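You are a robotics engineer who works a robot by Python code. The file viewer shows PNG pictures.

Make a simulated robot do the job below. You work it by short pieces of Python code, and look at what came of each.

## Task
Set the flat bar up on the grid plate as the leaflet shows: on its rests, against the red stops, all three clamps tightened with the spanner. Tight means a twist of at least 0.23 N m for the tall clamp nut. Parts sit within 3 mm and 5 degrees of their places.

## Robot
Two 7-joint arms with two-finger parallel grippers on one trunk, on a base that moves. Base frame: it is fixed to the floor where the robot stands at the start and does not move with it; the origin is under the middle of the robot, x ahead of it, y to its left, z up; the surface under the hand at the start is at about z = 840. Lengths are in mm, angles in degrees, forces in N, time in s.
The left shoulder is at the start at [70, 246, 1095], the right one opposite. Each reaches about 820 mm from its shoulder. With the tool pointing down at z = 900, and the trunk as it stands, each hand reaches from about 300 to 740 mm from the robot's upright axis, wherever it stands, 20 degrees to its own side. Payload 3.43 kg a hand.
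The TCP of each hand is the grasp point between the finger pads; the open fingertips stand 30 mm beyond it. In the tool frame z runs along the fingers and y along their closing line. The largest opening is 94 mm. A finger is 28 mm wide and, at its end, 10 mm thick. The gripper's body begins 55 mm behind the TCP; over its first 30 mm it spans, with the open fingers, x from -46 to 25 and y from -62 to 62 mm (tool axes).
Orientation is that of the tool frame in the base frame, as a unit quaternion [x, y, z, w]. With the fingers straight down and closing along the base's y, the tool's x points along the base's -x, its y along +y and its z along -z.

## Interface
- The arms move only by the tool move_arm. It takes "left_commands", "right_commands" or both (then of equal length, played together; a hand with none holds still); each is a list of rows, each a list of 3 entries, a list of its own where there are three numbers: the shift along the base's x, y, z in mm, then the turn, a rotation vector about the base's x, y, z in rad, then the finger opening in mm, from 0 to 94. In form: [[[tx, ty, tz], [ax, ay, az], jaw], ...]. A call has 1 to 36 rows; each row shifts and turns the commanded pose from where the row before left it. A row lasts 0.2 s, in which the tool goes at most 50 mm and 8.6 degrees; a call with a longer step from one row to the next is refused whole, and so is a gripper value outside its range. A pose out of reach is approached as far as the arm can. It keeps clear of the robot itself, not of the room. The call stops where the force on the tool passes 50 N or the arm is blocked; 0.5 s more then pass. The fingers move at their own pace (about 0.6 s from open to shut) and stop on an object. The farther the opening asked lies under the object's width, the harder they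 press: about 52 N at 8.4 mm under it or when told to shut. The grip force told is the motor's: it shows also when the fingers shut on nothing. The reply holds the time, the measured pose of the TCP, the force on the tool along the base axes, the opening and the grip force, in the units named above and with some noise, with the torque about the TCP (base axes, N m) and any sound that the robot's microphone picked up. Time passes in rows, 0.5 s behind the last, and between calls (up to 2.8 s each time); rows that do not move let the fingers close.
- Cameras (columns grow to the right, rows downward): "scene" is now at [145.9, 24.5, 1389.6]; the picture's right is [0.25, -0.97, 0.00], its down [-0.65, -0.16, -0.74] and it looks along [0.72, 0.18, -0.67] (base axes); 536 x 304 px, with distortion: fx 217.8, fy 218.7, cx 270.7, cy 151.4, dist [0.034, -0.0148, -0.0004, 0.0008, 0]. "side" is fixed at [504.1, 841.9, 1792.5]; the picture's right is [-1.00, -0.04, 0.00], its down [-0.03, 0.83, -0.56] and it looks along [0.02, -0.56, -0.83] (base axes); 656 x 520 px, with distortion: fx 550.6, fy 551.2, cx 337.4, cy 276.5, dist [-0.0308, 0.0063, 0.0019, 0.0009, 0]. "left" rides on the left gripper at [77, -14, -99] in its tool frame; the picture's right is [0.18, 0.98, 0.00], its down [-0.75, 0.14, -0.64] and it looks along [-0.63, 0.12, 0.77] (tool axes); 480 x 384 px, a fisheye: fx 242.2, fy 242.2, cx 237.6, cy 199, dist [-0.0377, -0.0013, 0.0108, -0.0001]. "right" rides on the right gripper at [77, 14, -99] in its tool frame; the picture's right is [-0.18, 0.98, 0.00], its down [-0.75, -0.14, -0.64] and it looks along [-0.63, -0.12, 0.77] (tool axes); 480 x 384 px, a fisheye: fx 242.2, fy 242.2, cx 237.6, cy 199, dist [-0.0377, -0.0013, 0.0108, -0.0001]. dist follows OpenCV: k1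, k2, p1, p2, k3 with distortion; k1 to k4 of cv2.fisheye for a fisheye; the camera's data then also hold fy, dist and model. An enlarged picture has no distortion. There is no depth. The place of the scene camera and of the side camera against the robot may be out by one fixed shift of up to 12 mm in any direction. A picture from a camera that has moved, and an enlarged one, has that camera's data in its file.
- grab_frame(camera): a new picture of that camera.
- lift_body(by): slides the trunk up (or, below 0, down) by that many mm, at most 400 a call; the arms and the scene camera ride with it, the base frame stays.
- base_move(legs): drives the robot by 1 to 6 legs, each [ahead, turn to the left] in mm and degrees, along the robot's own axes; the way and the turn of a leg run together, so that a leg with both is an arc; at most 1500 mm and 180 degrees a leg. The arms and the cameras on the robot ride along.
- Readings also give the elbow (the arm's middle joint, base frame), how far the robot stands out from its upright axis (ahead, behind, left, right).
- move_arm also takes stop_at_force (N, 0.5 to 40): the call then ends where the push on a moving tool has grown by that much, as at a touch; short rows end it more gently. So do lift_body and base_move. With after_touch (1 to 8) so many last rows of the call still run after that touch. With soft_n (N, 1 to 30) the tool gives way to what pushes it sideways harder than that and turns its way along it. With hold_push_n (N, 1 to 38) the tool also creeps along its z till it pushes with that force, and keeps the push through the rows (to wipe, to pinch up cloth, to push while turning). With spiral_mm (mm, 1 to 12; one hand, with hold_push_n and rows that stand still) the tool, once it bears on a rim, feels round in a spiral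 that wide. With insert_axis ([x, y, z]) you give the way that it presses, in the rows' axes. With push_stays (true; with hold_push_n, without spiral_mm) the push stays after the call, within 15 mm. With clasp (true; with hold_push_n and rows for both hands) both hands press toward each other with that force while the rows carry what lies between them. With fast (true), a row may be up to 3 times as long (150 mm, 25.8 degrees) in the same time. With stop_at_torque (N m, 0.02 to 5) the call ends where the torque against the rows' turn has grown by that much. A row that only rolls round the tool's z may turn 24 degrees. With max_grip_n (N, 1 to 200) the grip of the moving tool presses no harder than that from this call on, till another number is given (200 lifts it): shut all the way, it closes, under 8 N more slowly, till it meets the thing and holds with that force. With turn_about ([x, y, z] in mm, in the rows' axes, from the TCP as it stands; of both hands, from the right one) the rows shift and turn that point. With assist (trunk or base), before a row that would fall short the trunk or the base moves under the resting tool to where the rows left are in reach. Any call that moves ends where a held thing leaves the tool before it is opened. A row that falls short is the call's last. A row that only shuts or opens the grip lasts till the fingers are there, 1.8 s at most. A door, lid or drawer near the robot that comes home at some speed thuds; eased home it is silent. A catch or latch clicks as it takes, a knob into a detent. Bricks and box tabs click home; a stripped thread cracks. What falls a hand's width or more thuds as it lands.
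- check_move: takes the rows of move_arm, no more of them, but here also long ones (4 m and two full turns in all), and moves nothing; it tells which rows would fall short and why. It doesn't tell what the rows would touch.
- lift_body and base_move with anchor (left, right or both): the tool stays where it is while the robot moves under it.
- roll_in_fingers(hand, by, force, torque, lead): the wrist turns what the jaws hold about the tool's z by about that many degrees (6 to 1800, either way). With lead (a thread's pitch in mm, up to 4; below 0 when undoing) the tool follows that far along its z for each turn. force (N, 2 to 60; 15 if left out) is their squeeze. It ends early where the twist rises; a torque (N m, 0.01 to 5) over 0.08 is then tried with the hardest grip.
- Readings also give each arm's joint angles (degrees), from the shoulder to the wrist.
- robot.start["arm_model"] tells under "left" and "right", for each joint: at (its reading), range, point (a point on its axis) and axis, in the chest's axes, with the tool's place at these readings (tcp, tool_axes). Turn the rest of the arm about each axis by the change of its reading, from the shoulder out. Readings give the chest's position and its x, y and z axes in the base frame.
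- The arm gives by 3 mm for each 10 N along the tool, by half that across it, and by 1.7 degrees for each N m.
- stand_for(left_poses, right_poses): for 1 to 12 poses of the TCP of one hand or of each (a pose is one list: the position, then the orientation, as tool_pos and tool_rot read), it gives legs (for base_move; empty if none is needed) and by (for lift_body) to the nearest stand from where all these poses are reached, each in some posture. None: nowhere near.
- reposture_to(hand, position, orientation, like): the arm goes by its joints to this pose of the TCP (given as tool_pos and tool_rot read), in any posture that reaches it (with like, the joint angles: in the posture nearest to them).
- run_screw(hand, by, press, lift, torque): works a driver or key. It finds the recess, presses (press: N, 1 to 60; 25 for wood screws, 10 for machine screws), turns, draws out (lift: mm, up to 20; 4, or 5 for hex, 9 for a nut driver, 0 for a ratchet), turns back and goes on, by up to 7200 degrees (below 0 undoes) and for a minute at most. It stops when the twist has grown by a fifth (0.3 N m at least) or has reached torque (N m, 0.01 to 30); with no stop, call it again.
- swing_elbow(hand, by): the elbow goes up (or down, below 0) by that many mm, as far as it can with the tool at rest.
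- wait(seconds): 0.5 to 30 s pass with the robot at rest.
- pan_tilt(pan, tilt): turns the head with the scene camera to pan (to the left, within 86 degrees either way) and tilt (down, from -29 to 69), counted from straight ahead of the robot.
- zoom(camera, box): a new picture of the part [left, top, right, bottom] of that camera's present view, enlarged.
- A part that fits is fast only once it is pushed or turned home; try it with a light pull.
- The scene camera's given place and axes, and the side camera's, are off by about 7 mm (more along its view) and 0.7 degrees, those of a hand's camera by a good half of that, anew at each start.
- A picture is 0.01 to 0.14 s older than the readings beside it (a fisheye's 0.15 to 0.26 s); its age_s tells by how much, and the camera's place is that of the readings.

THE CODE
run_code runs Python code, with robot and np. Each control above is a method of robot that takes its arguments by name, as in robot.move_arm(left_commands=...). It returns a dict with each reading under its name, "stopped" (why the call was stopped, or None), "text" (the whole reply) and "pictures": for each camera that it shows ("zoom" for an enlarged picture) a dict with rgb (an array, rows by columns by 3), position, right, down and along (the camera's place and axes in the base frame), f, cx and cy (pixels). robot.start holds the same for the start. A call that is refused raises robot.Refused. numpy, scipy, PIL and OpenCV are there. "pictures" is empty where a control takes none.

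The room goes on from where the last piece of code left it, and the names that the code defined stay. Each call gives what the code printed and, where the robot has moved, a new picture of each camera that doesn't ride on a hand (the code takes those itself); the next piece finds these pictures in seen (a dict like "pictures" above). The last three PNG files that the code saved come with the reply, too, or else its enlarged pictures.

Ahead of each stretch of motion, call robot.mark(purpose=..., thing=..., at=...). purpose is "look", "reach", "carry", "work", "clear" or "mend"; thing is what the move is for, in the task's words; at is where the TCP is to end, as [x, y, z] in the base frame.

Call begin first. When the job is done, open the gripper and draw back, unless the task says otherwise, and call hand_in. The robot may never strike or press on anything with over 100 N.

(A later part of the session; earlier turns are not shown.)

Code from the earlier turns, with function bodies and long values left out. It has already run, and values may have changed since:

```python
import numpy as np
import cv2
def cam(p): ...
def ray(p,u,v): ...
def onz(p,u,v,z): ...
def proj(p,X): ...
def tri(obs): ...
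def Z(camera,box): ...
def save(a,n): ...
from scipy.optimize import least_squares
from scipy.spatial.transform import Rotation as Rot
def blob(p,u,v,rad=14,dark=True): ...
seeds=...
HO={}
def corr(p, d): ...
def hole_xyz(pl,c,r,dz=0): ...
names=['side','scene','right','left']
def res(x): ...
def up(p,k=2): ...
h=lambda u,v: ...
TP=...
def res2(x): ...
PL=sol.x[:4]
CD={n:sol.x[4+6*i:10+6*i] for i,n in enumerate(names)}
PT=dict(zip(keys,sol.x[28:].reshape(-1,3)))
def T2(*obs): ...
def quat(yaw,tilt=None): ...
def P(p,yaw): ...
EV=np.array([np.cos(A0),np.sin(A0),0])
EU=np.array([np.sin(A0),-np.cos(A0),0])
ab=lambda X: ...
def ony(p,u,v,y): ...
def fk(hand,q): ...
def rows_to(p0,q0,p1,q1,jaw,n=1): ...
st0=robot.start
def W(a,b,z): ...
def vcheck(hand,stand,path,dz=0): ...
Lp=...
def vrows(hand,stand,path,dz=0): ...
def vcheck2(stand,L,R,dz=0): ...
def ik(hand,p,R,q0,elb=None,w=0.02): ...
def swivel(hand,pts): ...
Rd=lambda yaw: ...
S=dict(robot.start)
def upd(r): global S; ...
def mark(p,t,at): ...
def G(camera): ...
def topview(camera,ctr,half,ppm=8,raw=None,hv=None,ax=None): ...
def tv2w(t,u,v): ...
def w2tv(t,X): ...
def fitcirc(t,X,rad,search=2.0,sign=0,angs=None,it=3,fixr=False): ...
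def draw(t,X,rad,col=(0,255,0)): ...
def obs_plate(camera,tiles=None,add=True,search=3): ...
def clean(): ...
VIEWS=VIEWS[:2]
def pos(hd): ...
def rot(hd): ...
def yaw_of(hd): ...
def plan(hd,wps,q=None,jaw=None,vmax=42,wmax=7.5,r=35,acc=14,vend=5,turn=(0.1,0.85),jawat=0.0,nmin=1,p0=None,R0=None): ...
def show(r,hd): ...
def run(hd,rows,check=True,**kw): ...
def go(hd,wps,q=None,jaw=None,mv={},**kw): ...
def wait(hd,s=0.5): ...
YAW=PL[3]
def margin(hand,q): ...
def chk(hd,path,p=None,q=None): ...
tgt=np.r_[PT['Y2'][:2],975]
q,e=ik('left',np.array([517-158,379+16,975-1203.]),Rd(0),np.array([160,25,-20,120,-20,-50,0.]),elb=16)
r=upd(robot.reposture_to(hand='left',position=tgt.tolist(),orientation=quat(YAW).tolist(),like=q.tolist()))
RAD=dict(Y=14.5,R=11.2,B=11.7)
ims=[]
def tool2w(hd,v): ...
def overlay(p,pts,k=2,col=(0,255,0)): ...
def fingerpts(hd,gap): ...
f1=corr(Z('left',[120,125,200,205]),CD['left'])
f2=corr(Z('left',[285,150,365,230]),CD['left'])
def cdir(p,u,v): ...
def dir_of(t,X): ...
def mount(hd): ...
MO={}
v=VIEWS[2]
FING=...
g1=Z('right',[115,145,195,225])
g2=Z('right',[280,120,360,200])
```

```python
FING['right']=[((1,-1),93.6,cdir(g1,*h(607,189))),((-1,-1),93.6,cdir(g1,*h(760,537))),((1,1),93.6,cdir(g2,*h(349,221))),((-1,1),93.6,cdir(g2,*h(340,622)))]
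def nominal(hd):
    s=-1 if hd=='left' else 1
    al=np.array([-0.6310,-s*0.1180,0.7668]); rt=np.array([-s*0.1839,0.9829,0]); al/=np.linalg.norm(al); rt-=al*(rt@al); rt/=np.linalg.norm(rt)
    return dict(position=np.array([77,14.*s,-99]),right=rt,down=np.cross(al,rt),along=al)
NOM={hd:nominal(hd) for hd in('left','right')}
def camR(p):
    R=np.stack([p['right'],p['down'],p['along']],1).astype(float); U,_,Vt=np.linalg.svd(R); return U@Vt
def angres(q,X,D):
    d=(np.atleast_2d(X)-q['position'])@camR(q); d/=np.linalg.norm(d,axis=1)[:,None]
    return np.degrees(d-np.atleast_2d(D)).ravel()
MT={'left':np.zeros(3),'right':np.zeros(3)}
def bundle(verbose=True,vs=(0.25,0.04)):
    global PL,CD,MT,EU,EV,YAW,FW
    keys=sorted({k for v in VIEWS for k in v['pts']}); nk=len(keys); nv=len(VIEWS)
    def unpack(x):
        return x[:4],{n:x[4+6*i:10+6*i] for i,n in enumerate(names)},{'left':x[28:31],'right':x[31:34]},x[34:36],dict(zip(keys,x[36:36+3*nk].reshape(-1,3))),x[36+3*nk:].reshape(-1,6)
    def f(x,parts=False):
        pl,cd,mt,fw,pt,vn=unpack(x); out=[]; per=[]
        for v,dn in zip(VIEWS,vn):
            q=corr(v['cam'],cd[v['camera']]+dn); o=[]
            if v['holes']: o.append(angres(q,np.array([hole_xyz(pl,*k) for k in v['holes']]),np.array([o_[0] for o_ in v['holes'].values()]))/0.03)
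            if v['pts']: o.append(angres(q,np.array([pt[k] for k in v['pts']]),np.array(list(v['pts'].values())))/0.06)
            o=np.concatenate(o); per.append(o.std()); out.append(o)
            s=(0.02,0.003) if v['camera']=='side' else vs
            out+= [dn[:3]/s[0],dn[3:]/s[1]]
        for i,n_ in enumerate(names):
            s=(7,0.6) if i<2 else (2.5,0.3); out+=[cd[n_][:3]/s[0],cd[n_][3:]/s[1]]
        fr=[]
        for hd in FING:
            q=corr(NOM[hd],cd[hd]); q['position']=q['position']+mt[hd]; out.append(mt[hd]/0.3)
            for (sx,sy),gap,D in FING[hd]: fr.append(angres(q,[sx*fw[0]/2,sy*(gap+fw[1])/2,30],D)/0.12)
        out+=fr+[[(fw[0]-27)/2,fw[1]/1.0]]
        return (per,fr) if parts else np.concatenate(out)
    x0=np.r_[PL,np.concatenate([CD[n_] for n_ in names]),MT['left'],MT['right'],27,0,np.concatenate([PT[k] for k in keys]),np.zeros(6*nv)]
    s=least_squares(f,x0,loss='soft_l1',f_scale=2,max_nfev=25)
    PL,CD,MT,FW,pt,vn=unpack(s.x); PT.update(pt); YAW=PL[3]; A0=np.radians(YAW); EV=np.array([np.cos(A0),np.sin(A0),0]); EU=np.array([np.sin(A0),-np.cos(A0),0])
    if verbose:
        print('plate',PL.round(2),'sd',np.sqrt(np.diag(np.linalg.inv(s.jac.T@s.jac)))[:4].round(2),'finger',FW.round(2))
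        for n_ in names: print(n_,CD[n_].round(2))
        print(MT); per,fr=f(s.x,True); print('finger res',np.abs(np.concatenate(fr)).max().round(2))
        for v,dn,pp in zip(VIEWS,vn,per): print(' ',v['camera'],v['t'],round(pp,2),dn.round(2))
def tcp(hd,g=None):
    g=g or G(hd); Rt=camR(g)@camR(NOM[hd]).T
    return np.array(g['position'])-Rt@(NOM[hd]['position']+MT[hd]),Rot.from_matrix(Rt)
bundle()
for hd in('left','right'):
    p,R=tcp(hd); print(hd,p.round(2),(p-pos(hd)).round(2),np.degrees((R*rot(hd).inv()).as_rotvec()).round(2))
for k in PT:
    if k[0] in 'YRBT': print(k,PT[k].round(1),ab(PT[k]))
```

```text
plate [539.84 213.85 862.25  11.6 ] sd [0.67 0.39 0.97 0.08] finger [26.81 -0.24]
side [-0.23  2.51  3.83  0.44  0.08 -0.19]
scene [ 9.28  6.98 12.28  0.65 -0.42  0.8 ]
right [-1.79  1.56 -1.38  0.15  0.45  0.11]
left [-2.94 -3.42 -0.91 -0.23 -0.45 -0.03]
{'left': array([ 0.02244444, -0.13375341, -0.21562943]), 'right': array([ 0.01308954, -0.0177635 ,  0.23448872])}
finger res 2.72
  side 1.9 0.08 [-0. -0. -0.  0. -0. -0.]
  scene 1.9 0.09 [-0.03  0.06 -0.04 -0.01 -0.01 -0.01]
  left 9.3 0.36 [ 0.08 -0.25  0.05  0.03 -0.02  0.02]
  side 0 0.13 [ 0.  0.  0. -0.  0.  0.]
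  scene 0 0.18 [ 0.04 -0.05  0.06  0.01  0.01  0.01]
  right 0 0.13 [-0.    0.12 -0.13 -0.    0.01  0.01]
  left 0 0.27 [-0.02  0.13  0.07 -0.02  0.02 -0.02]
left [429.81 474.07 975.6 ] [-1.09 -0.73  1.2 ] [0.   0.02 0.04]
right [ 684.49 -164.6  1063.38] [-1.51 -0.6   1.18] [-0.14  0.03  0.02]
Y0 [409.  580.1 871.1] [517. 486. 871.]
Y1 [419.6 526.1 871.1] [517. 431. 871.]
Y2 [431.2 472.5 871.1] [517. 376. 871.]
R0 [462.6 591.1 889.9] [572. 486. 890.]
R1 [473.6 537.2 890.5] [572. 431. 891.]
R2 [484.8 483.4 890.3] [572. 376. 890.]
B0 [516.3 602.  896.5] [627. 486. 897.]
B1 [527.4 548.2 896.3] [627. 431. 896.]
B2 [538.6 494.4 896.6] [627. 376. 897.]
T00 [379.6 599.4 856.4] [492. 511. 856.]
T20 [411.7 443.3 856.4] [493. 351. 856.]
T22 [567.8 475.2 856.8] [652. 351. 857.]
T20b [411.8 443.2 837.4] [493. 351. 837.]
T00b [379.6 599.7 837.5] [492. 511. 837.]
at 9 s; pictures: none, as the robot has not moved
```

```python
def goT(hd,wps,q=None,jaw=None,mv={},extra=[],**kw):
    p,R=tcp(hd); rows=plan(hd,wps,q,jaw,p0=p,R0=R,**kw)+extra
    r=run(hd,rows,**mv); p,R=tcp(hd)
    print('   true',p.round(2),'err u,v,z',np.round([(p-wps[-1])@EU,(p-wps[-1])@EV,(p-wps[-1])[2]],2),'yaw',round(yawR(R),2),'tilt',np.degrees(R.as_matrix()[:2,2]).round(2)); return r
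def yawR(R):
    x=-R.as_matrix()[:,0]; return np.degrees(np.arctan2(x[1],x[0]))
def still(jaw,n=1): return [[[0,0,0],[0,0,0],float(jaw)] for _ in range(n)]
def at(X,z): return np.array([X[0],X[1],z],float)
TRAYZ=856.5
g=at(PT['Y2'],TRAYZ+32.5)
mark('reach','rest',g)
goT('left',[at(g,925),g],quat(YAW),jaw=42,vmax=22,acc=8,vend=3,extra=still(42))
t=topview('left',PT['Y2'],30); X,rad,fr=fitcirc(t,PT['Y2'],14.5,search=1.5); print((X-PT['Y2'])@EU,(X-PT['Y2'])@EV,rad,fr)
save(draw(t,PT['Y2'],14.5),'b.png'); save(up(G('left')),'a.png')
```

```text
t11.1 left p[432.8, 473.4, 889.8] yaw11.25 tilt[-0.01, 0.11] F[0.1, 0.7, 9.8] T[0.03, 0.04, 0.06] gap41.7 grip0.1 | None left joints allow a turn about the tool's z of: [220.0, -240.0]
   true [430.46 472.66 890.32] err u,v,z [-0.34 -0.64  1.32] yaw 11.09 tilt [ 0.11 -0.02]
-0.10642908772691805 0.4624283359855399 14.498257378531537 0.7777777777777778
at 11 s; pictures: scene, side, b.png, a.png
```

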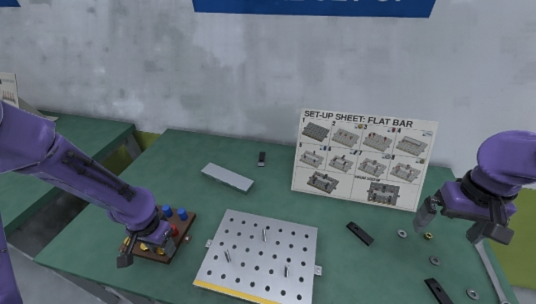

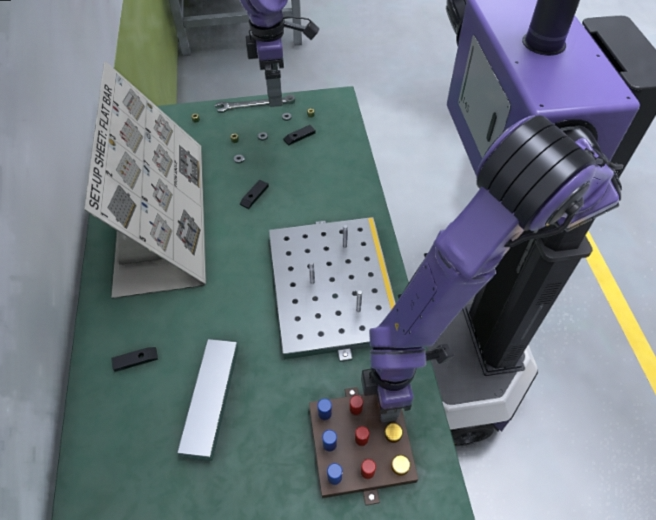

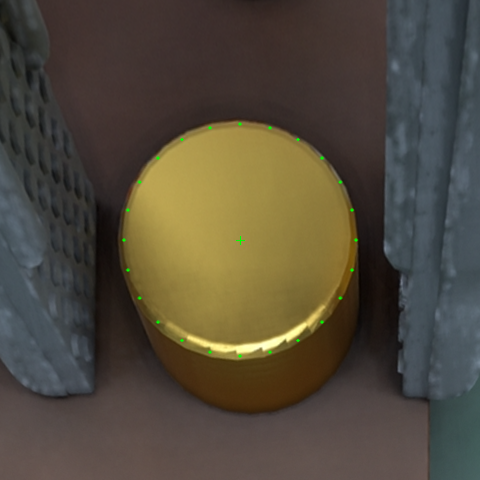

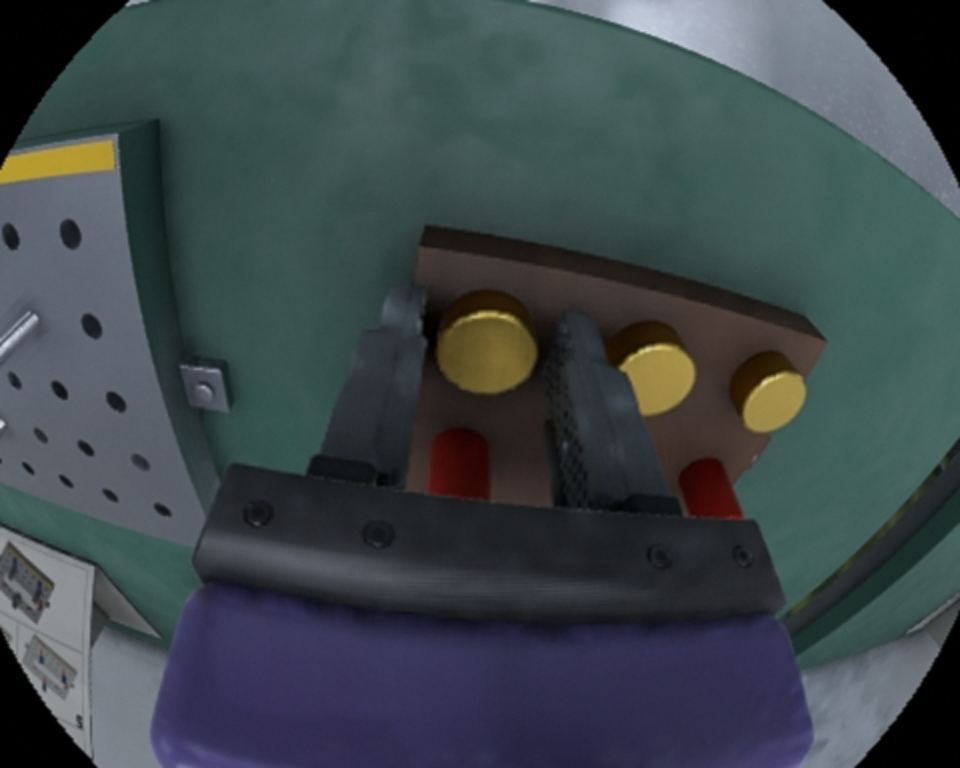

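```python
TOUCH=dict(cam=cam(G('left')),hd='left',pt='T20')
v=obs_plate('left')
for k in ['Y2','Y0']:
    t=topview('left',PT[k],22,ppm=8); X,rad,fr=fitcirc(t,PT[k],RAD[k[0]],search=1.5); v['pts'][k]=dir_of(t,X)
f3=Z('left',[180,130,250,200]); f4=Z('left',[245,140,315,210]); save(np.hstack([up(f3),up(f4)]),'b.png')
mark('reach','rest',at(PT['Y2'],891.5))
d=0.5*EV+0.3*EU+[0,0,4]
r=run('left',[[d.tolist(),[0,0,np.radians(0.4)],42.]]+still(0,1))
print(tcp('left')[0])
```

```text
left 11 holes; mean off u,v 0.26 0.4 sd [0.35 0.53] r 6.19
t11.9 left p[432.1, 472.8, 891.4] yaw11.82 tilt[0.0, 0.0] F[-0.4, -0.3, 0.2] T[-0.02, 0.05, -0.03] gap28.9 grip52.1 | None left joints allow a turn about the tool's z of: [220.0, -240.0]
[432.1382665  473.83384394 891.65034562]
at 12 s; pictures: scene, side, b.png
```

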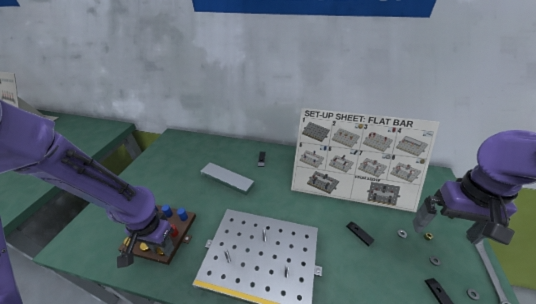

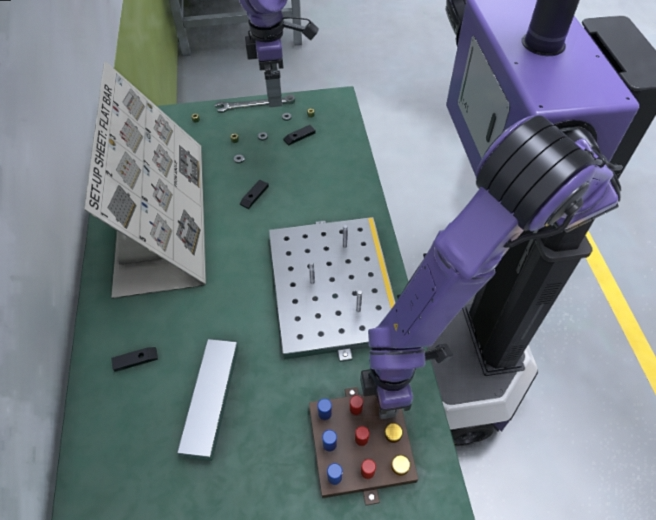

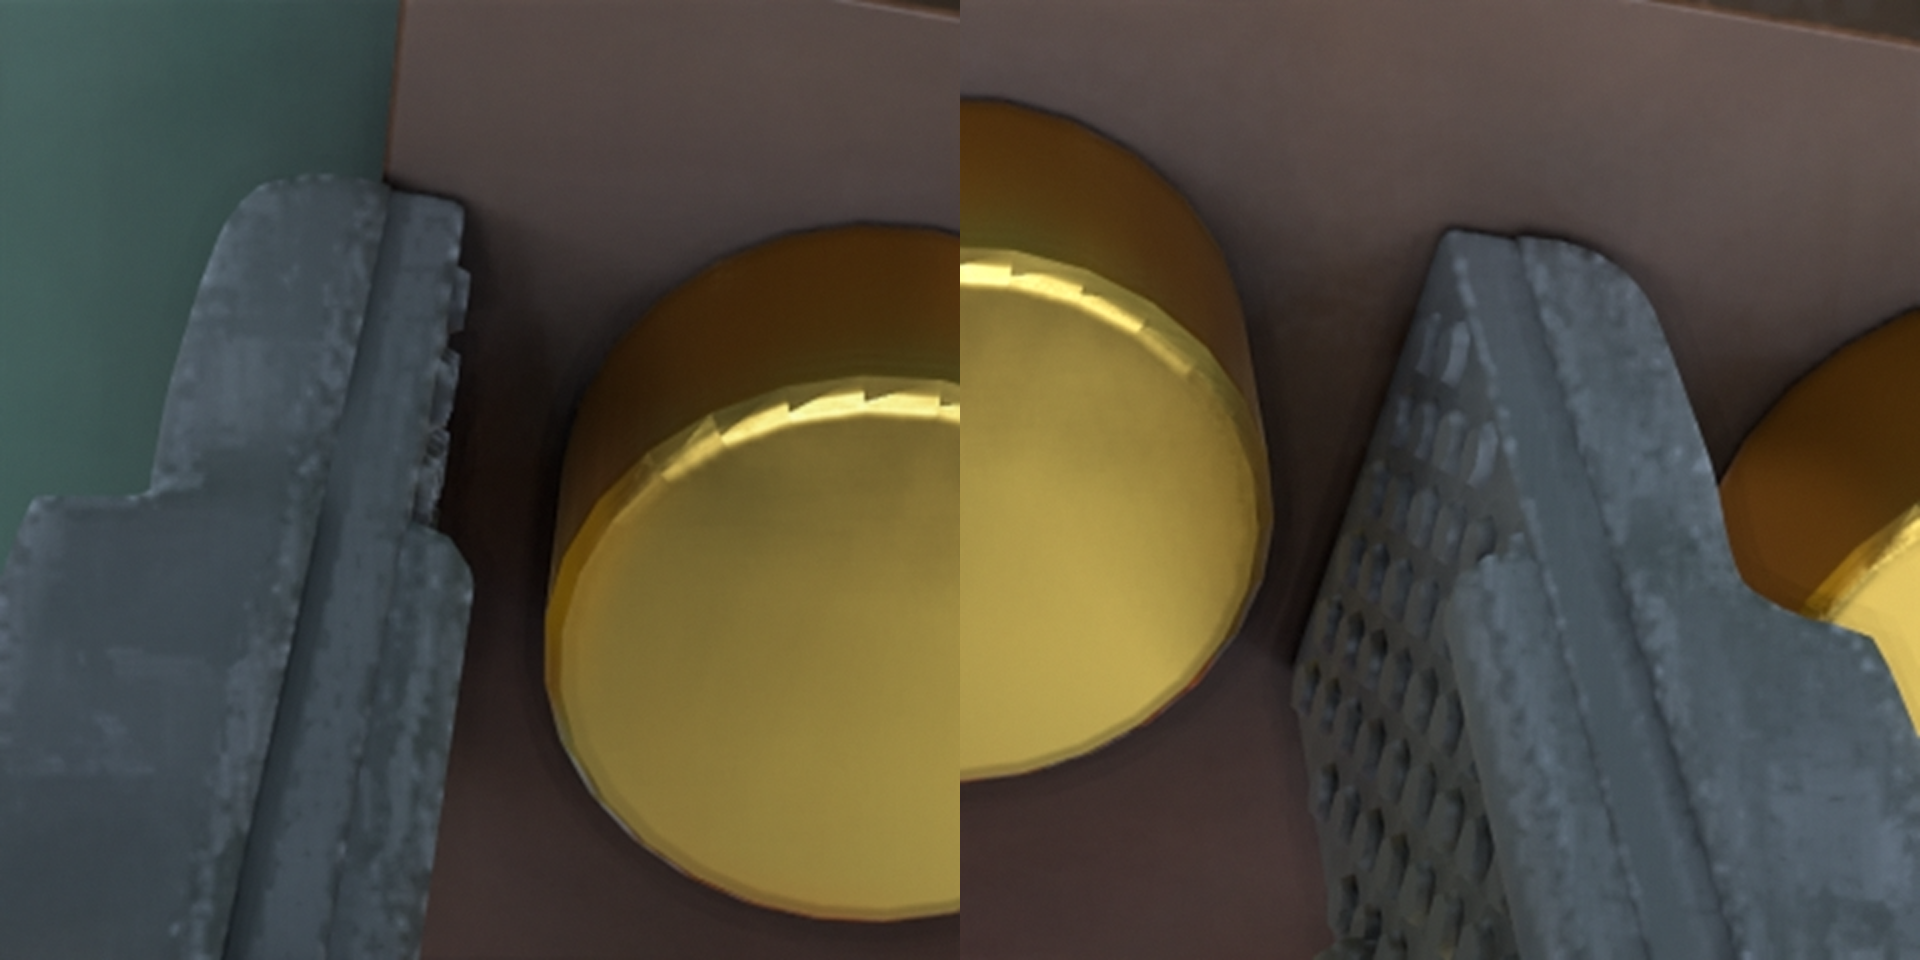

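```python
v=obs_plate('left')
for k in ['Y2','Y1','Y0']:
    t=topview('left',PT[k],22,ppm=8); X,rad,fr=fitcirc(t,PT[k],RAD[k[0]],search=2.5); print(k,((X-PT[k])@EU).round(2),((X-PT[k])@EV).round(2),rad,fr)
    if k=='Y0': v['pts'][k]=dir_of(t,X)
print(VIEWS[-2]['cam']['position'],VIEWS[-1]['cam']['position'])
print({k:(o[1]@EU).round(1) for k,o in VIEWS[-2]['holes'].items()});print({k:(o[1]@EU).round(1) for k,o in VIEWS[-1]['holes'].items()})
print({k:(o[1]@EV).round(1) for k,o in VIEWS[-2]['holes'].items()});print({k:(o[1]@EV).round(1) for k,o in VIEWS[-1]['holes'].items()})
print(tcp('right')[0],pos('right'))
```

```text
left 11 holes; mean off u,v 0.47 2.54 sd [0.58 0.42] r 6.22
Y2 -1.78 2.23 15.054141454429953 0.6555555555555556
Y1 -1.96 1.99 14.122185047233613 0.7222222222222222
Y0 -2.22 1.75 14.191413680554579 0.6333333333333333
[357.4 444.  989.4] [359.7 444.2 990.9]
{(0, 0): np.float64(-0.7), (0, 1): np.float64(-0.5), (0, 2): np.float64(-0.2), (1, 2): np.float64(0.0), (0, 3): np.float64(0.1), (0, 4): np.float64(0.3), (1, 3): np.float64(0.3), (1, 4): np.float64(0.6), (2, 3): np.float64(0.6), (2, 4): np.float64(1.0), (3, 4): np.float64(1.4)}
{(0, 0): np.float64(-0.2), (0, 1): np.float64(-0.1), (0, 2): np.float64(0.0), (1, 2): np.float64(0.4), (0, 3): np.float64(0.2), (0, 4): np.float64(0.2), (1, 3): np.float64(0.5), (1, 4): np.float64(0.6), (2, 3): np.float64(0.9), (2, 4): np.float64(1.1), (3, 4): np.float64(1.5)}
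{(0, 0): np.float64(0.1), (0, 1): np.float64(0.1), (0, 2): np.float64(0.2), (1, 2): np.float64(0.2), (0, 3): np.float64(0.3), (0, 4): np.float64(0.6), (1, 3): np.float64(0.4), (1, 4): np.float64(0.6), (2, 3): np.float64(0.4), (2, 4): np.float64(0.7), (3, 4): np.float64(0.8)}
{(0, 0): np.float64(1.6), (0, 1): np.float64(1.9), (0, 2): np.float64(2.2), (1, 2): np.float64(2.2), (0, 3): np.float64(2.5), (0, 4): np.float64(3.0), (1, 3): np.float64(2.6), (1, 4): np.float64(3.0), (2, 3): np.float64(2.7), (2, 4): np.float64(3.1), (3, 4): np.float64(3.2)}
[ 684.50500801 -164.70694407 1063.58982925] [ 686.8 -164.3 1063.2]
at 12 s; pictures: 162_zoom.png, 164_zoom.png, 166_zoom.png
```

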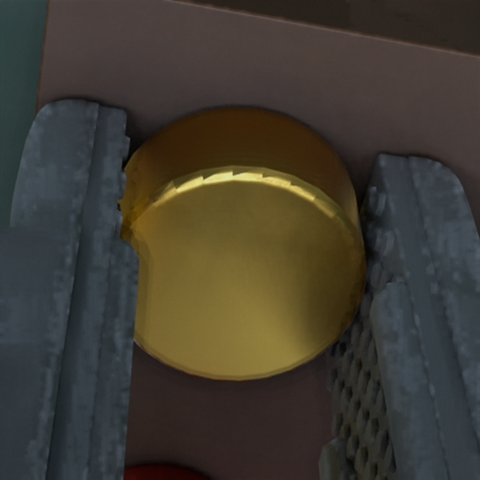

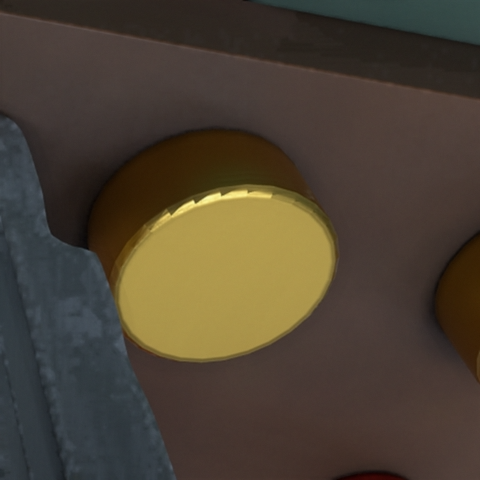

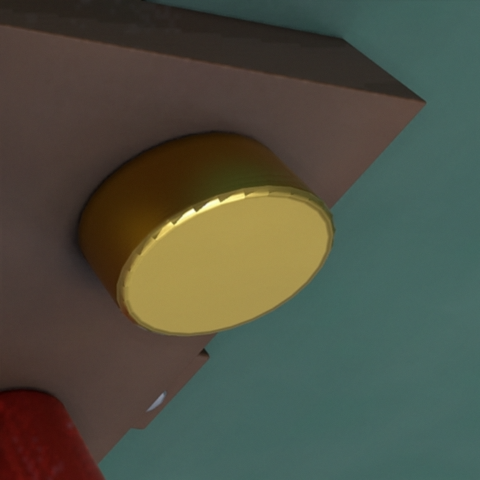

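```python
VIEWS.pop()
wait('left')
g=G('left'); print(cam(g)); print(tcp('left')[0],yawR(tcp('left')[1]))
v=obs_plate('left',add=False)
for k in ['Y2','Y1','Y0']:
    t=topview('left',PT[k],22,ppm=8); X,rad,fr=fitcirc(t,PT[k],RAD[k[0]],search=2.5); print(k,((X-PT[k])@EU).round(2),((X-PT[k])@EV).round(2),rad,fr)
print(tcp('right')[0],pos('right'))
save(up(g),'a.png')
```

```text
t12.4 left p[432.1, 472.8, 891.5] yaw11.82 tilt[-0.11, -0.01] F[-0.3, -0.4, 1.0] T[-0.03, 0.0, -0.04] gap28.9 grip52.3 | None
{'position': array([359.7, 444.3, 991. ]), 'right': array([-3.821e-01,  9.242e-01, -7.000e-04]), 'down': array([0.7089, 0.2936, 0.6413]), 'along': array([ 0.5929,  0.2445, -0.7672]), 'f': 242.2, 'cx': 237.6, 'cy': 199.0, 'fy': 242.2, 'dist': array([-0.0377, -0.0013,  0.0108, -0.0001]), 'model': 'fisheye', 'age_s': 0.174}
[432.12584281 473.87874189 891.72484511] 11.866507842400415
left 11 holes; mean off u,v 0.15 2.08 sd [0.45 0.38] r 6.21
Y2 -1.8 2.28 15.062066425108668 0.6666666666666666
Y1 -1.76 1.78 14.083568340225716 0.7444444444444445
Y0 -1.86 1.55 14.138970297574488 0.6222222222222222
[ 684.50168118 -164.59694134 1063.48732766] [ 686.8 -164.2 1063.1]
at 12 s; pictures: scene, side, a.png
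```

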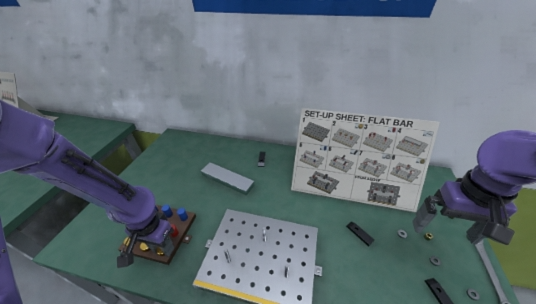

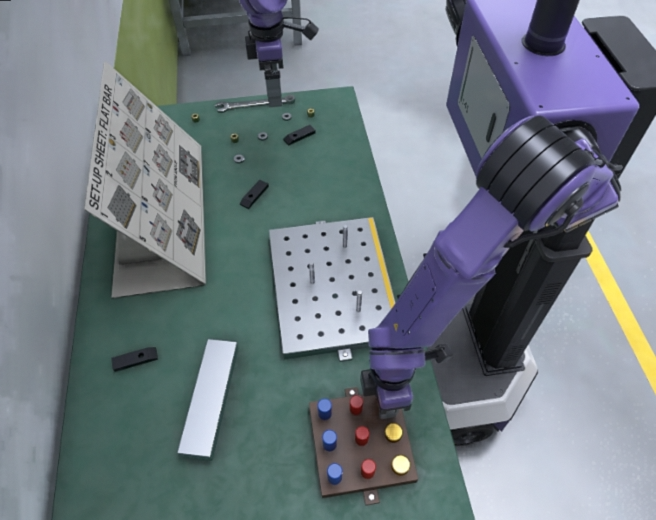

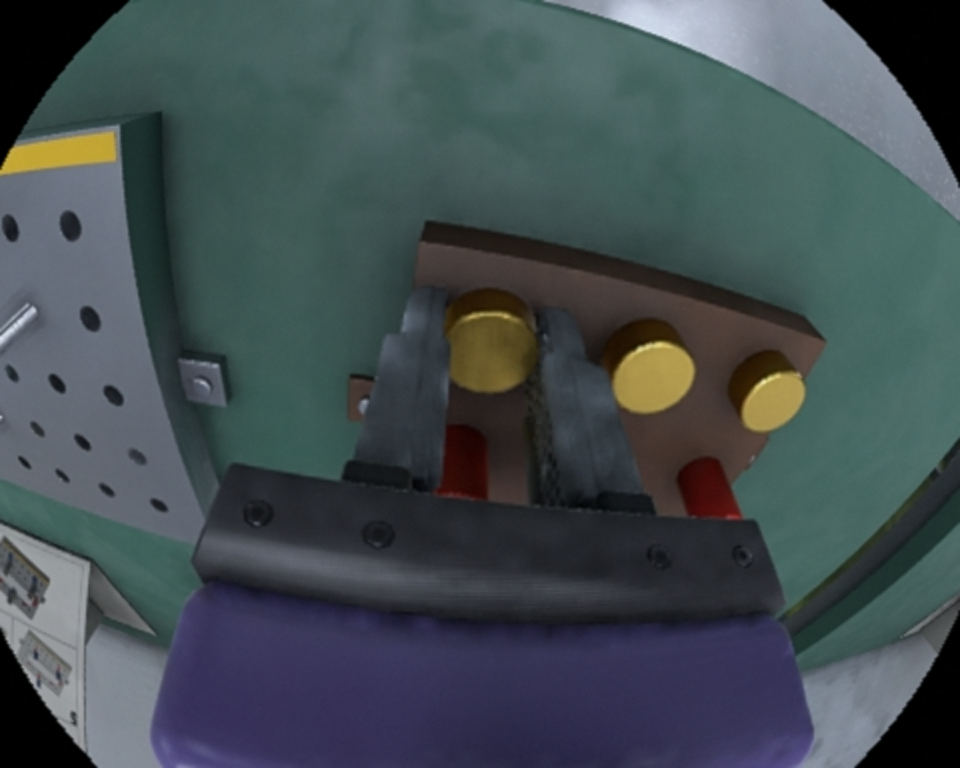

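```python
FING['left']+=[((1,-1),41.7,cdir(f3,*h(464,200))),((1,1),41.7,cdir(f4,*h(484,229))),((-1,1),41.7,cdir(f4,*h(331,668)))]
v=obs_plate('left')
for k in ['Y0']:
    t=topview('left',PT[k],22,ppm=8); X,rad,fr=fitcirc(t,PT[k]-1.8*EU+1.6*EV,RAD[k[0]],search=1.5); v['pts'][k]=dir_of(t,X)
TOUCHV=[i for i,v in enumerate(VIEWS) if v['t']==11.1][0]
READ={('left',0):(st0['left_tool_pos'],st0['left_tool_rot']),('right',0):(st0['right_tool_pos'],st0['right_tool_rot']),('left',9.3):([430.9,474.8,974.4],None),('left',11.1):([432.8,473.4,889.8],None),('left',12.4):([432.1,472.8,891.5],None)}
FW=np.array([27,0,30.])
def bundle(verbose=True):
    global PL,CD,EU,EV,YAW,FW
    keys=sorted({k for v in VIEWS for k in v['pts']}); nk=len(keys); nv=len(VIEWS)
    def unpack(x):
        return x[:4],{n:x[4+6*i:10+6*i] for i,n in enumerate(names)},x[28:31],dict(zip(keys,x[31:31+3*nk].reshape(-1,3))),x[31+3*nk:].reshape(-1,6)
    def f(x,parts=False):
        pl,cd,fw,pt,vn=unpack(x); out=[]; per=[]
        for iv,(v,dn) in enumerate(zip(VIEWS,vn)):
            c=v['camera']; qn=corr(v['cam'],dn); q=corr(qn,cd[c]); o=[]
            if v['holes']: o.append(angres(q,np.array([hole_xyz(pl,*k) for k in v['holes']]),np.array([o_[0] for o_ in v['holes'].values()]))/0.02)
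            if v['pts']: o.append(angres(q,np.array([pt[k] for k in v['pts']]),np.array(list(v['pts'].values())))/0.06)
            o=np.concatenate(o); per.append(o.std()); out.append(o)
            s=(0.02,0.003) if c=='side' else (0.8,0.07)
            out+= [dn[:3]/s[0],dn[3:]/s[1]]
            if c in NOM:
                Rt=camR(qn)@camR(NOM[c]).T; tp=qn['position']-Rt@NOM[c]['position']
                if (c,v['t']) in READ: out.append((tp-READ[c,v['t']][0])/0.8)
                if iv==TOUCHV: out.append([(tp[2]-30-(pt['T20'][2]+pt['T00'][2]+pt['T22'][2])/3)/0.3])
        for i,n_ in enumerate(names):
            s=(7,0.6) if i<2 else (3,0.3); out+=[cd[n_][:3]/s[0],cd[n_][3:]/s[1]]
        fr=[]
        for hd in FING:
            q=corr(NOM[hd],cd[hd])
            for (sx,sy),gap,D in FING[hd]: fr.append(angres(q,[sx*fw[0]/2,sy*(gap+fw[1])/2,fw[2]],D)/0.1)
        out+=fr+[[(fw[0]-27)/2,fw[1]/2.0,(fw[2]-29.8)/0.3]]
        return (per,fr) if parts else np.concatenate(out)
    x0=np.r_[PL,np.concatenate([CD[n_] for n_ in names]),FW,np.concatenate([PT[k] for k in keys]),np.zeros(6*nv)]
    s=least_squares(f,x0,loss='soft_l1',f_scale=2,max_nfev=25)
    PL,CD,FW,pt,vn=unpack(s.x); PT.update(pt); YAW=PL[3]; A0=np.radians(YAW); EV=np.array([np.cos(A0),np.sin(A0),0]); EU=np.array([np.sin(A0),-np.cos(A0),0])
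    if verbose:
        print('plate',PL.round(2),'sd',np.sqrt(np.diag(np.linalg.inv(s.jac.T@s.jac)))[:4].round(2),'finger',FW.round(2))
        for n_ in names: print(n_,CD[n_].round(2))
        per,fr=f(s.x,True); print('finger res',np.round([np.linalg.norm(a) for a in fr],1))
        for v,dn,pp in zip(VIEWS,vn,per): print(' ',v['camera'],v['t'],round(pp,2),dn.round(2))
MT={'left':np.zeros(3),'right':np.zeros(3)}
bundle()
for k in PT:
    if k[0] in 'YRBT': print(k,PT[k].round(1),round(PT[k]@EV,2),round(-PT[k]@EU,2))
```

```text
left 10 holes; mean off u,v 0.18 2.08 sd [0.47 0.39] r 6.21
plate [539.13 213.69 865.08  11.62] sd [0.52 0.35 0.64 0.08] finger [27.2   1.54 29.66]
side [ 0.98  0.74  1.63  0.44  0.06 -0.21]
scene [ 9.35  5.4   9.86  0.66 -0.44  0.79]
right [-1.69  2.11 -3.94  0.18  0.4   0.06]
left [-3.41 -2.41 -4.88 -0.15 -0.33 -0.03]
finger res [0.4 0.1 0.8 1.4 0.1 0.7 0.7 0.7 0.2 0.6 3.3]
  side 1.9 0.09 [-0. -0. -0.  0. -0. -0.]
  scene 1.9 0.12 [-0.18  0.23 -0.12  0.01 -0.   -0.01]
  left 9.3 0.52 [ 0.7   0.15  1.38 -0.02 -0.14  0.03]
  side 0 0.14 [ 0.  0.  0. -0.  0.  0.]
  scene 0 0.25 [ 0.28 -0.17  0.22  0.   -0.    0.02]
  right 0 0.15 [-0.03  1.21 -0.35 -0.01  0.01  0.03]
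  left 0 0.35 [-0.22  0.75  0.89 -0.06 -0.02 -0.01]
  left 11.1 0.23 [-0.31  0.35  0.5   0.07  0.14 -0.04]
  left 12.4 0.17 [-0.43 -0.9   0.57  0.01  0.01  0.01]
Y0 [407.8 579.8 874.6] 516.25 485.84
Y1 [418.8 526.  874. ] 516.09 430.9
Y2 [430.4 472.2 874.1] 516.7 375.82
R0 [461.7 591.  892.9] 571.26 485.93
R1 [472.8 537.1 893.5] 571.27 430.88
R2 [484.  483.2 893.3] 571.38 375.88
B0 [515.5 601.9 899.5] 626.1 485.76
B1 [526.6 548.1 899.3] 626.22 430.84
B2 [537.9 494.2 899.5] 626.36 375.81
T00 [378.6 599.  860.1] 491.44 510.53
T20 [410.7 443.1 859.9] 491.54 351.27
T22 [566.7 475.  860.3] 650.74 351.19
T20b [411.  443.  840.2] 491.79 351.19
T00b [378.6 599.7 840.4] 491.62 511.13
at 12 s; pictures: 184_zoom.png, 185_zoom.png, 187_zoom.png
```

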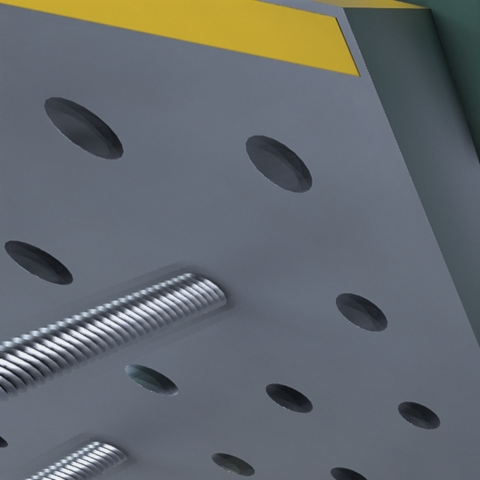

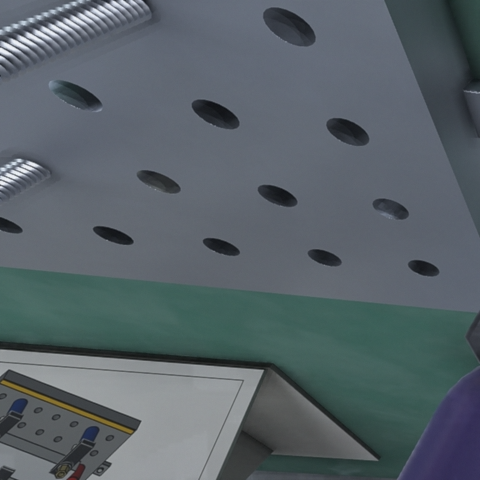

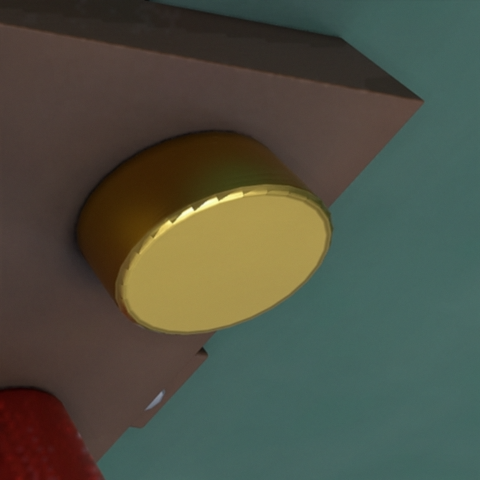

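```python
TRAYZ=860.0
DN={c:np.zeros(6) for c in names}
def cc(p,c): return corr(corr(p,DN[c]),CD[c])
_upd=upd
def upd(r):
    global S
    for k,v in r.items():
        if k not in('pictures','text'): S[k]=v
    for c in DN: DN[c]=np.zeros(6)
    return r
def topview(camera,ctr,half,ppm=8,raw=None,hv=None,ax=None):
    raw=raw or G(camera); q=cc(raw,camera); hv=hv or half; ctr=np.array(ctr,float)
    e1,e2=(EU,EV) if ax is None else ax
    t=np.linspace(-1,1,7); pts=np.array([ctr+half*a*e1+hv*b*e2 for a in t for b in t])
    uv=proj(q,pts); Hh,Ww=raw['rgb'].shape[:2]
    box=[max(0,uv[:,0].min()-1),max(0,uv[:,1].min()-1),min(Ww,uv[:,0].max()+2),min(Hh,uv[:,1].max()+2)]
    z=Z(camera,box); zc=cc(z,camera)
    xs=(np.arange(int(2*half*ppm))+0.5)/ppm-half; ys=hv-(np.arange(int(2*hv*ppm))+0.5)/ppm
    X=ctr+xs[None,:,None]*e1+ys[:,None,None]*e2-zc['position']
    d=X@zc['along']; mx=(X@zc['right'])/d*z['f']+z['cx']; my=(X@zc['down'])/d*z['f']+z['cy']
    im=cv2.remap(z['rgb'],mx.astype(np.float32),my.astype(np.float32),cv2.INTER_CUBIC)
    return dict(rgb=im,ctr=ctr,half=half,hv=hv,ppm=ppm,e1=e1,e2=e2,z=z,zc=zc,camera=camera)
USED={(1,1),(5,1),(3,3)}
def obs_plate(camera,search=3):
    raw=G(camera); q=cc(raw,camera); out={}; Hh,Ww=raw['rgb'].shape[:2]
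    for cs,rs in [(a,b) for a in((0,1),(2,3,4),(5,6)) for b in((0,1),(2,3,4))]:
        def vis(X):
            d=X-q['position']; uv=proj(q,X)[0]
            return d@q['along']/np.linalg.norm(d)>0.5 and 8<uv[0]<Ww-8 and 8<uv[1]<Hh-8 and (camera not in NOM or uv[1]<265)
        hs=[(c,r_) for c in cs for r_ in rs if (c,r_) not in USED and vis(hole_xyz(PL,c,r_))]
        if not hs: continue
        k=np.array(hs); ctr=hole_xyz(PL,*((k.min(0)+k.max(0))/2)); ext=(k.max(0)-k.min(0))*20+14
        try: t=topview(camera,ctr,ext[0],ppm=6,raw=raw,hv=ext[1])
        except robot.Refused as e: continue
        for k in hs:
            X,rad,fr=fitcirc(t,hole_xyz(PL,*k),6.2,search=search,sign=1)
            if fr>0.75 and 5.95<rad<6.45: out[k]=(dir_of(t,X),X-hole_xyz(PL,*k),rad)
    return dict(camera=camera,cam=cam(raw),holes=out,pts={},t=S['time'])
def tcp(hd,g=None):
    g=corr(g or G(hd),DN[hd]); Rt=camR(g)@camR(NOM[hd]).T
    return np.array(g['position'])-Rt@NOM[hd]['position'],Rot.from_matrix(Rt)
ALLV=[]
def locate(c,pts={},quiet=False):
    v=obs_plate(c)
    for k,(X,rad) in pts.items():
        t=topview(c,X,rad+7); X2,rr,fr=fitcirc(t,X,rad,search=2.5)
        if fr>0.5: v['pts'][k]=dir_of(t,X2)
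    Xs=np.array([hole_xyz(PL,*k) for k in v['holes']]+[pts[k][0] for k in v['pts']]).reshape(-1,3)
    Ds=np.array([o[0] for o in v['holes'].values()]+list(v['pts'].values())).reshape(-1,3)
    sg=np.repeat([0.02]*len(v['holes'])+[0.08]*len(v['pts']),3)
    def f(dn):
        qn=corr(v['cam'],dn); o=[dn[:3]/0.8,dn[3:]/0.08]
        if len(Xs): o.append(angres(corr(qn,CD[c]),Xs,Ds)/sg)
        if c in NOM: o.append((qn['position']-camR(qn)@camR(NOM[c]).T@NOM[c]['position']-pos(c))/0.8)
        return np.concatenate(o)
    s=least_squares(f,np.zeros(6),loss='soft_l1',f_scale=2); DN[c]=s.x
    if c in NOM: READ[c,S['time']]=(pos(c),None)
    if len(v['holes'])>5: ALLV.append(v)
    rms=s.fun[6:6+3*len(Xs)].std() if len(Xs) else 0
    if c in NOM:
        p,R=tcp(c)
        if not quiet: print(f"   loc {len(v['holes'])}h rms{rms:.2f} dn{s.x.round(2).tolist()} tcp{p.round(2).tolist()} uvz{uvz(p).round(2).tolist()} yaw{yawR(R)-YAW:.2f} tilt{np.degrees([R.as_matrix()[:,2]@EU,R.as_matrix()[:,2]@EV]).round(2).tolist()}")
        return p,R
    elif not quiet: print(c,len(v['holes']),rms,s.x.round(2))
def uvz(X):
    d=np.array(X)-PL[:3]; return np.array([d@EU,d@EV,d[2]])
def UV(u,v,z): return PL[:3]+u*EU+v*EV+np.array([0,0,z])
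def held(hd,vt,rad,name=None,search=2.0,**kw):
    p,R=tcp(hd); X0=p+R.apply(vt); t=topview(hd,X0,rad+9); X,rr,fr=fitcirc(t,X0,rad,search=search,**kw)
    out=R.inv().apply(X-p); print('   held',out.round(2),'r',round(rr,2),'fit',round(fr,2))
    im=draw(t,X,rr)
    if name: save(im,name)
    return out,im
p,R=locate('left',pts={'Y0':(PT['Y0'],14.3)})
ARC=list(range(30,151,3))+list(range(210,331,6))
vt=R.inv().apply(PT['Y2']-p); print(vt)
vt,im1=held('left',vt,15,angs=range(20,161,3))
HZ=dict(Y=14.3,R=33.3,B=39.4)
H=hole_xyz(PL,5,2); hov=at(H,865+24+vt[2]+HZ['Y'])
mark('carry','rest',at(H,865+vt[2]+HZ['Y']))
def goV(hd,wps,q=None,jaw=None,mv={},extra=[],pre=[],**kw):
    p,R=tcp(hd); rows=pre+plan(hd,wps,q,jaw,p0=p,R0=R,**kw)+extra
    return run(hd,rows,**mv)
goV('left',[at(p,995),at(hov,995),hov],quat(YAW),r=45,vend=3,acc=12,extra=still(0))
p,R=locate('left'); print(uvz(hov))
vt2,im2=held('left',vt,15,angs=range(20,161,3)); save(np.hstack([im1,im2]),'b.png'); save(up(G('left')),'a.png')
save(up(Z('side',[305,215,385,280]),1),'c.png')
```

```text
loc 11h rms0.18 dn[-0.36, -0.81, 0.57, 0.02, -0.01, 0.03] tcp[432.0, 473.29, 890.95] uvz[-275.86, -52.66, 25.87] yaw0.22 tilt[0.04, -0.06]
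[ 1.73516999 -0.77375224 16.82991714]
   held [ 0.74  0.11 16.83] r 14.65 fit 0.83
t16.0 left p[555.8, 134.5, 921.5] yaw11.48 tilt[0.11, 0.01] F[-0.1, 0.3, -1.5] T[0.0, 0.04, 0.02] gap28.9 grip51.7 | None left joints allow a turn about the tool's z of: [280.0, 0.0]
   loc 22h rms0.25 dn[-1.61, -0.39, -0.86, 0.01, 0.07, -0.03] tcp[555.0, 133.95, 921.67] uvz[81.29, -0.52, 56.6] yaw-0.22 tilt[-0.05, 0.11]
[ 8.00000000e+01 -1.42108547e-14  5.50526361e+01]
   held [ 1.33 -0.22 16.83] r 15.48 fit 0.62
at 16 s; pictures: scene, side, b.png, a.png, c.png
```

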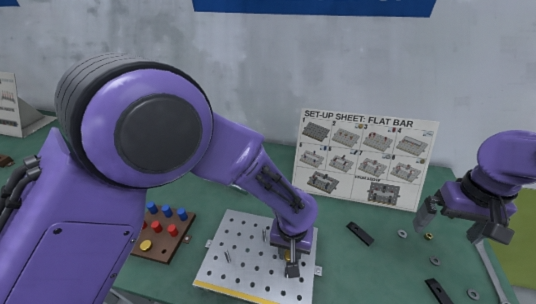

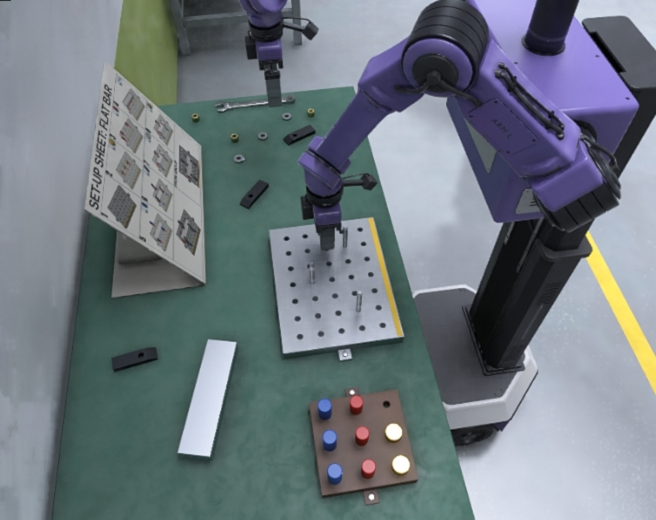

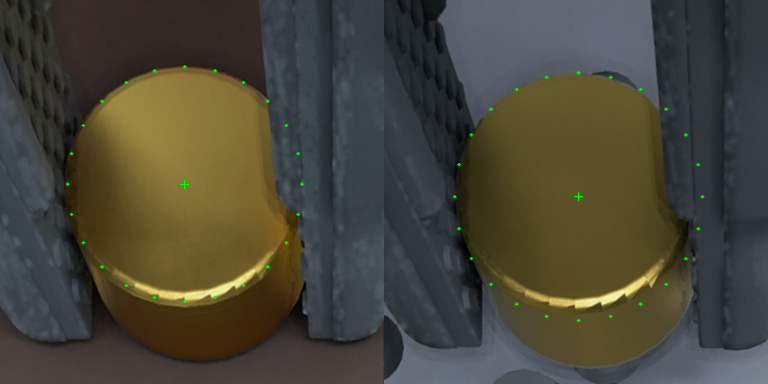

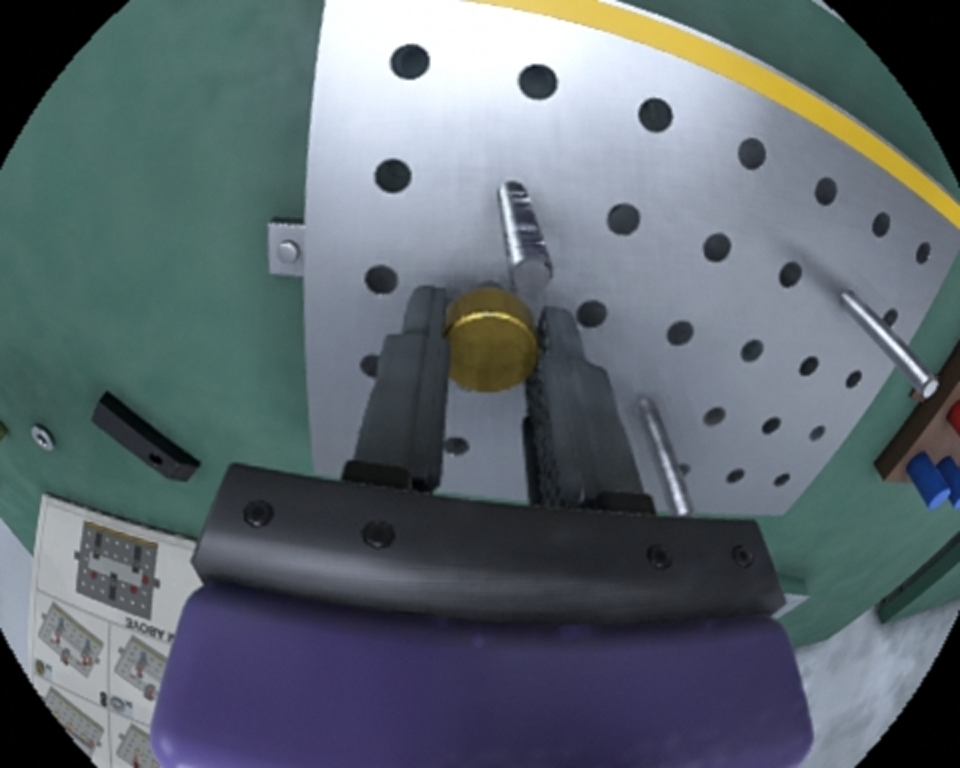

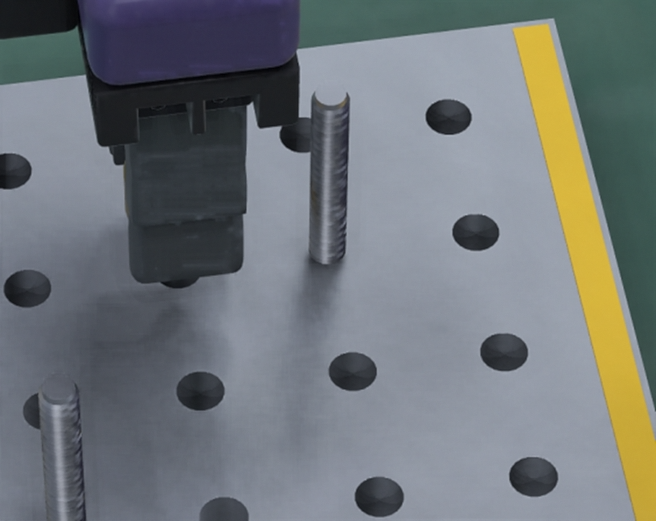

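```python
RAD=dict(Y=15.0,R=11.6,B=12.0)
def held_peg(hd,vt,kind):
    p,R=tcp(hd); o=[]; ims=[]
    for dz,angs in((0.8,range(50,150,3)),(HZ[kind]-0.6,range(215,326,3))):
        v0=vt+[0,0,dz]; X0=p+R.apply(v0); t=topview(hd,X0,RAD[kind]+8)
        X,rr,fr=fitcirc(t,X0,RAD[kind],search=2.0,angs=angs,fixr=True); o.append((R.inv().apply(X-p),fr)); ims.append(draw(t,X,rr))
    print('   held top',o[0][0].round(2),round(o[0][1],2),'bottom',o[1][0].round(2),round(o[1][1],2))
    w=np.array([max(a[1]-0.4,0.01) for a in o]); m=(o[0][0]*w[0]+o[1][0]*w[1])/w.sum()
    return np.array([m[0],m[1],vt[2]]),np.hstack(ims)
vt,im=held_peg('left',vt,'Y'); save(im,'b.png')
def line(d,n,jaw,rv=(0,0,0)): return [[(np.array(d)/n).tolist(),(np.array(rv)/n).tolist(),float(jaw)] for _ in range(n)]
def insert_peg(hd,vt,kind,c,r_,over=2.0):
    p,R=tcp(hd); H=hole_xyz(PL,c,r_); base=p+R.apply(vt+[0,0,HZ[kind]+8]); d=H-base; d[2]=0
    hgt=(p+R.apply(vt+[0,0,HZ[kind]]))[2]-PL[2]
    print('   corr u,v',(d@EU).round(2),(d@EV).round(2),'height',round(hgt,1))
    rows=line(d+[0,0,-2],1,0)+line([0,0,-(hgt-2+over)],int(np.ceil((hgt+over)/5)),0)
    r=run(hd,rows,stop_at_force=8)
    return r
r=insert_peg('left',vt,'Y',5,2)
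p,R=locate('left'); print('base height',(p+R.apply(vt+[0,0,HZ['Y']]))[2]-PL[2],uvz(p+R.apply(vt)))
save(up(G('left')),'a.png')
```

```text
held top [ 0.3   0.26 17.63] 0.76 bottom [ 0.74  0.19 30.53] 0.89
   corr u,v -1.03 0.99 height 25.5
t17.8 left p[557.0, 135.5, 895.3] yaw11.48 tilt[0.0, 0.0] F[-0.1, 0.6, 2.2] T[-0.02, 0.05, -0.02] gap28.9 grip51.9 | None left joints allow a turn about the tool's z of: [280.0, -10.0]
   loc 15h rms0.57 dn[0.28, 1.82, -2.69, -0.1, -0.02, -0.01] tcp[556.33, 135.11, 897.96] uvz[80.43, 1.03, 32.88] yaw-0.21 tilt[-0.01, 0.02]
base height 1.7535011278879438 [80.20044303  0.48017452 16.05350031]
at 18 s; pictures: scene, side, b.png, a.png
```

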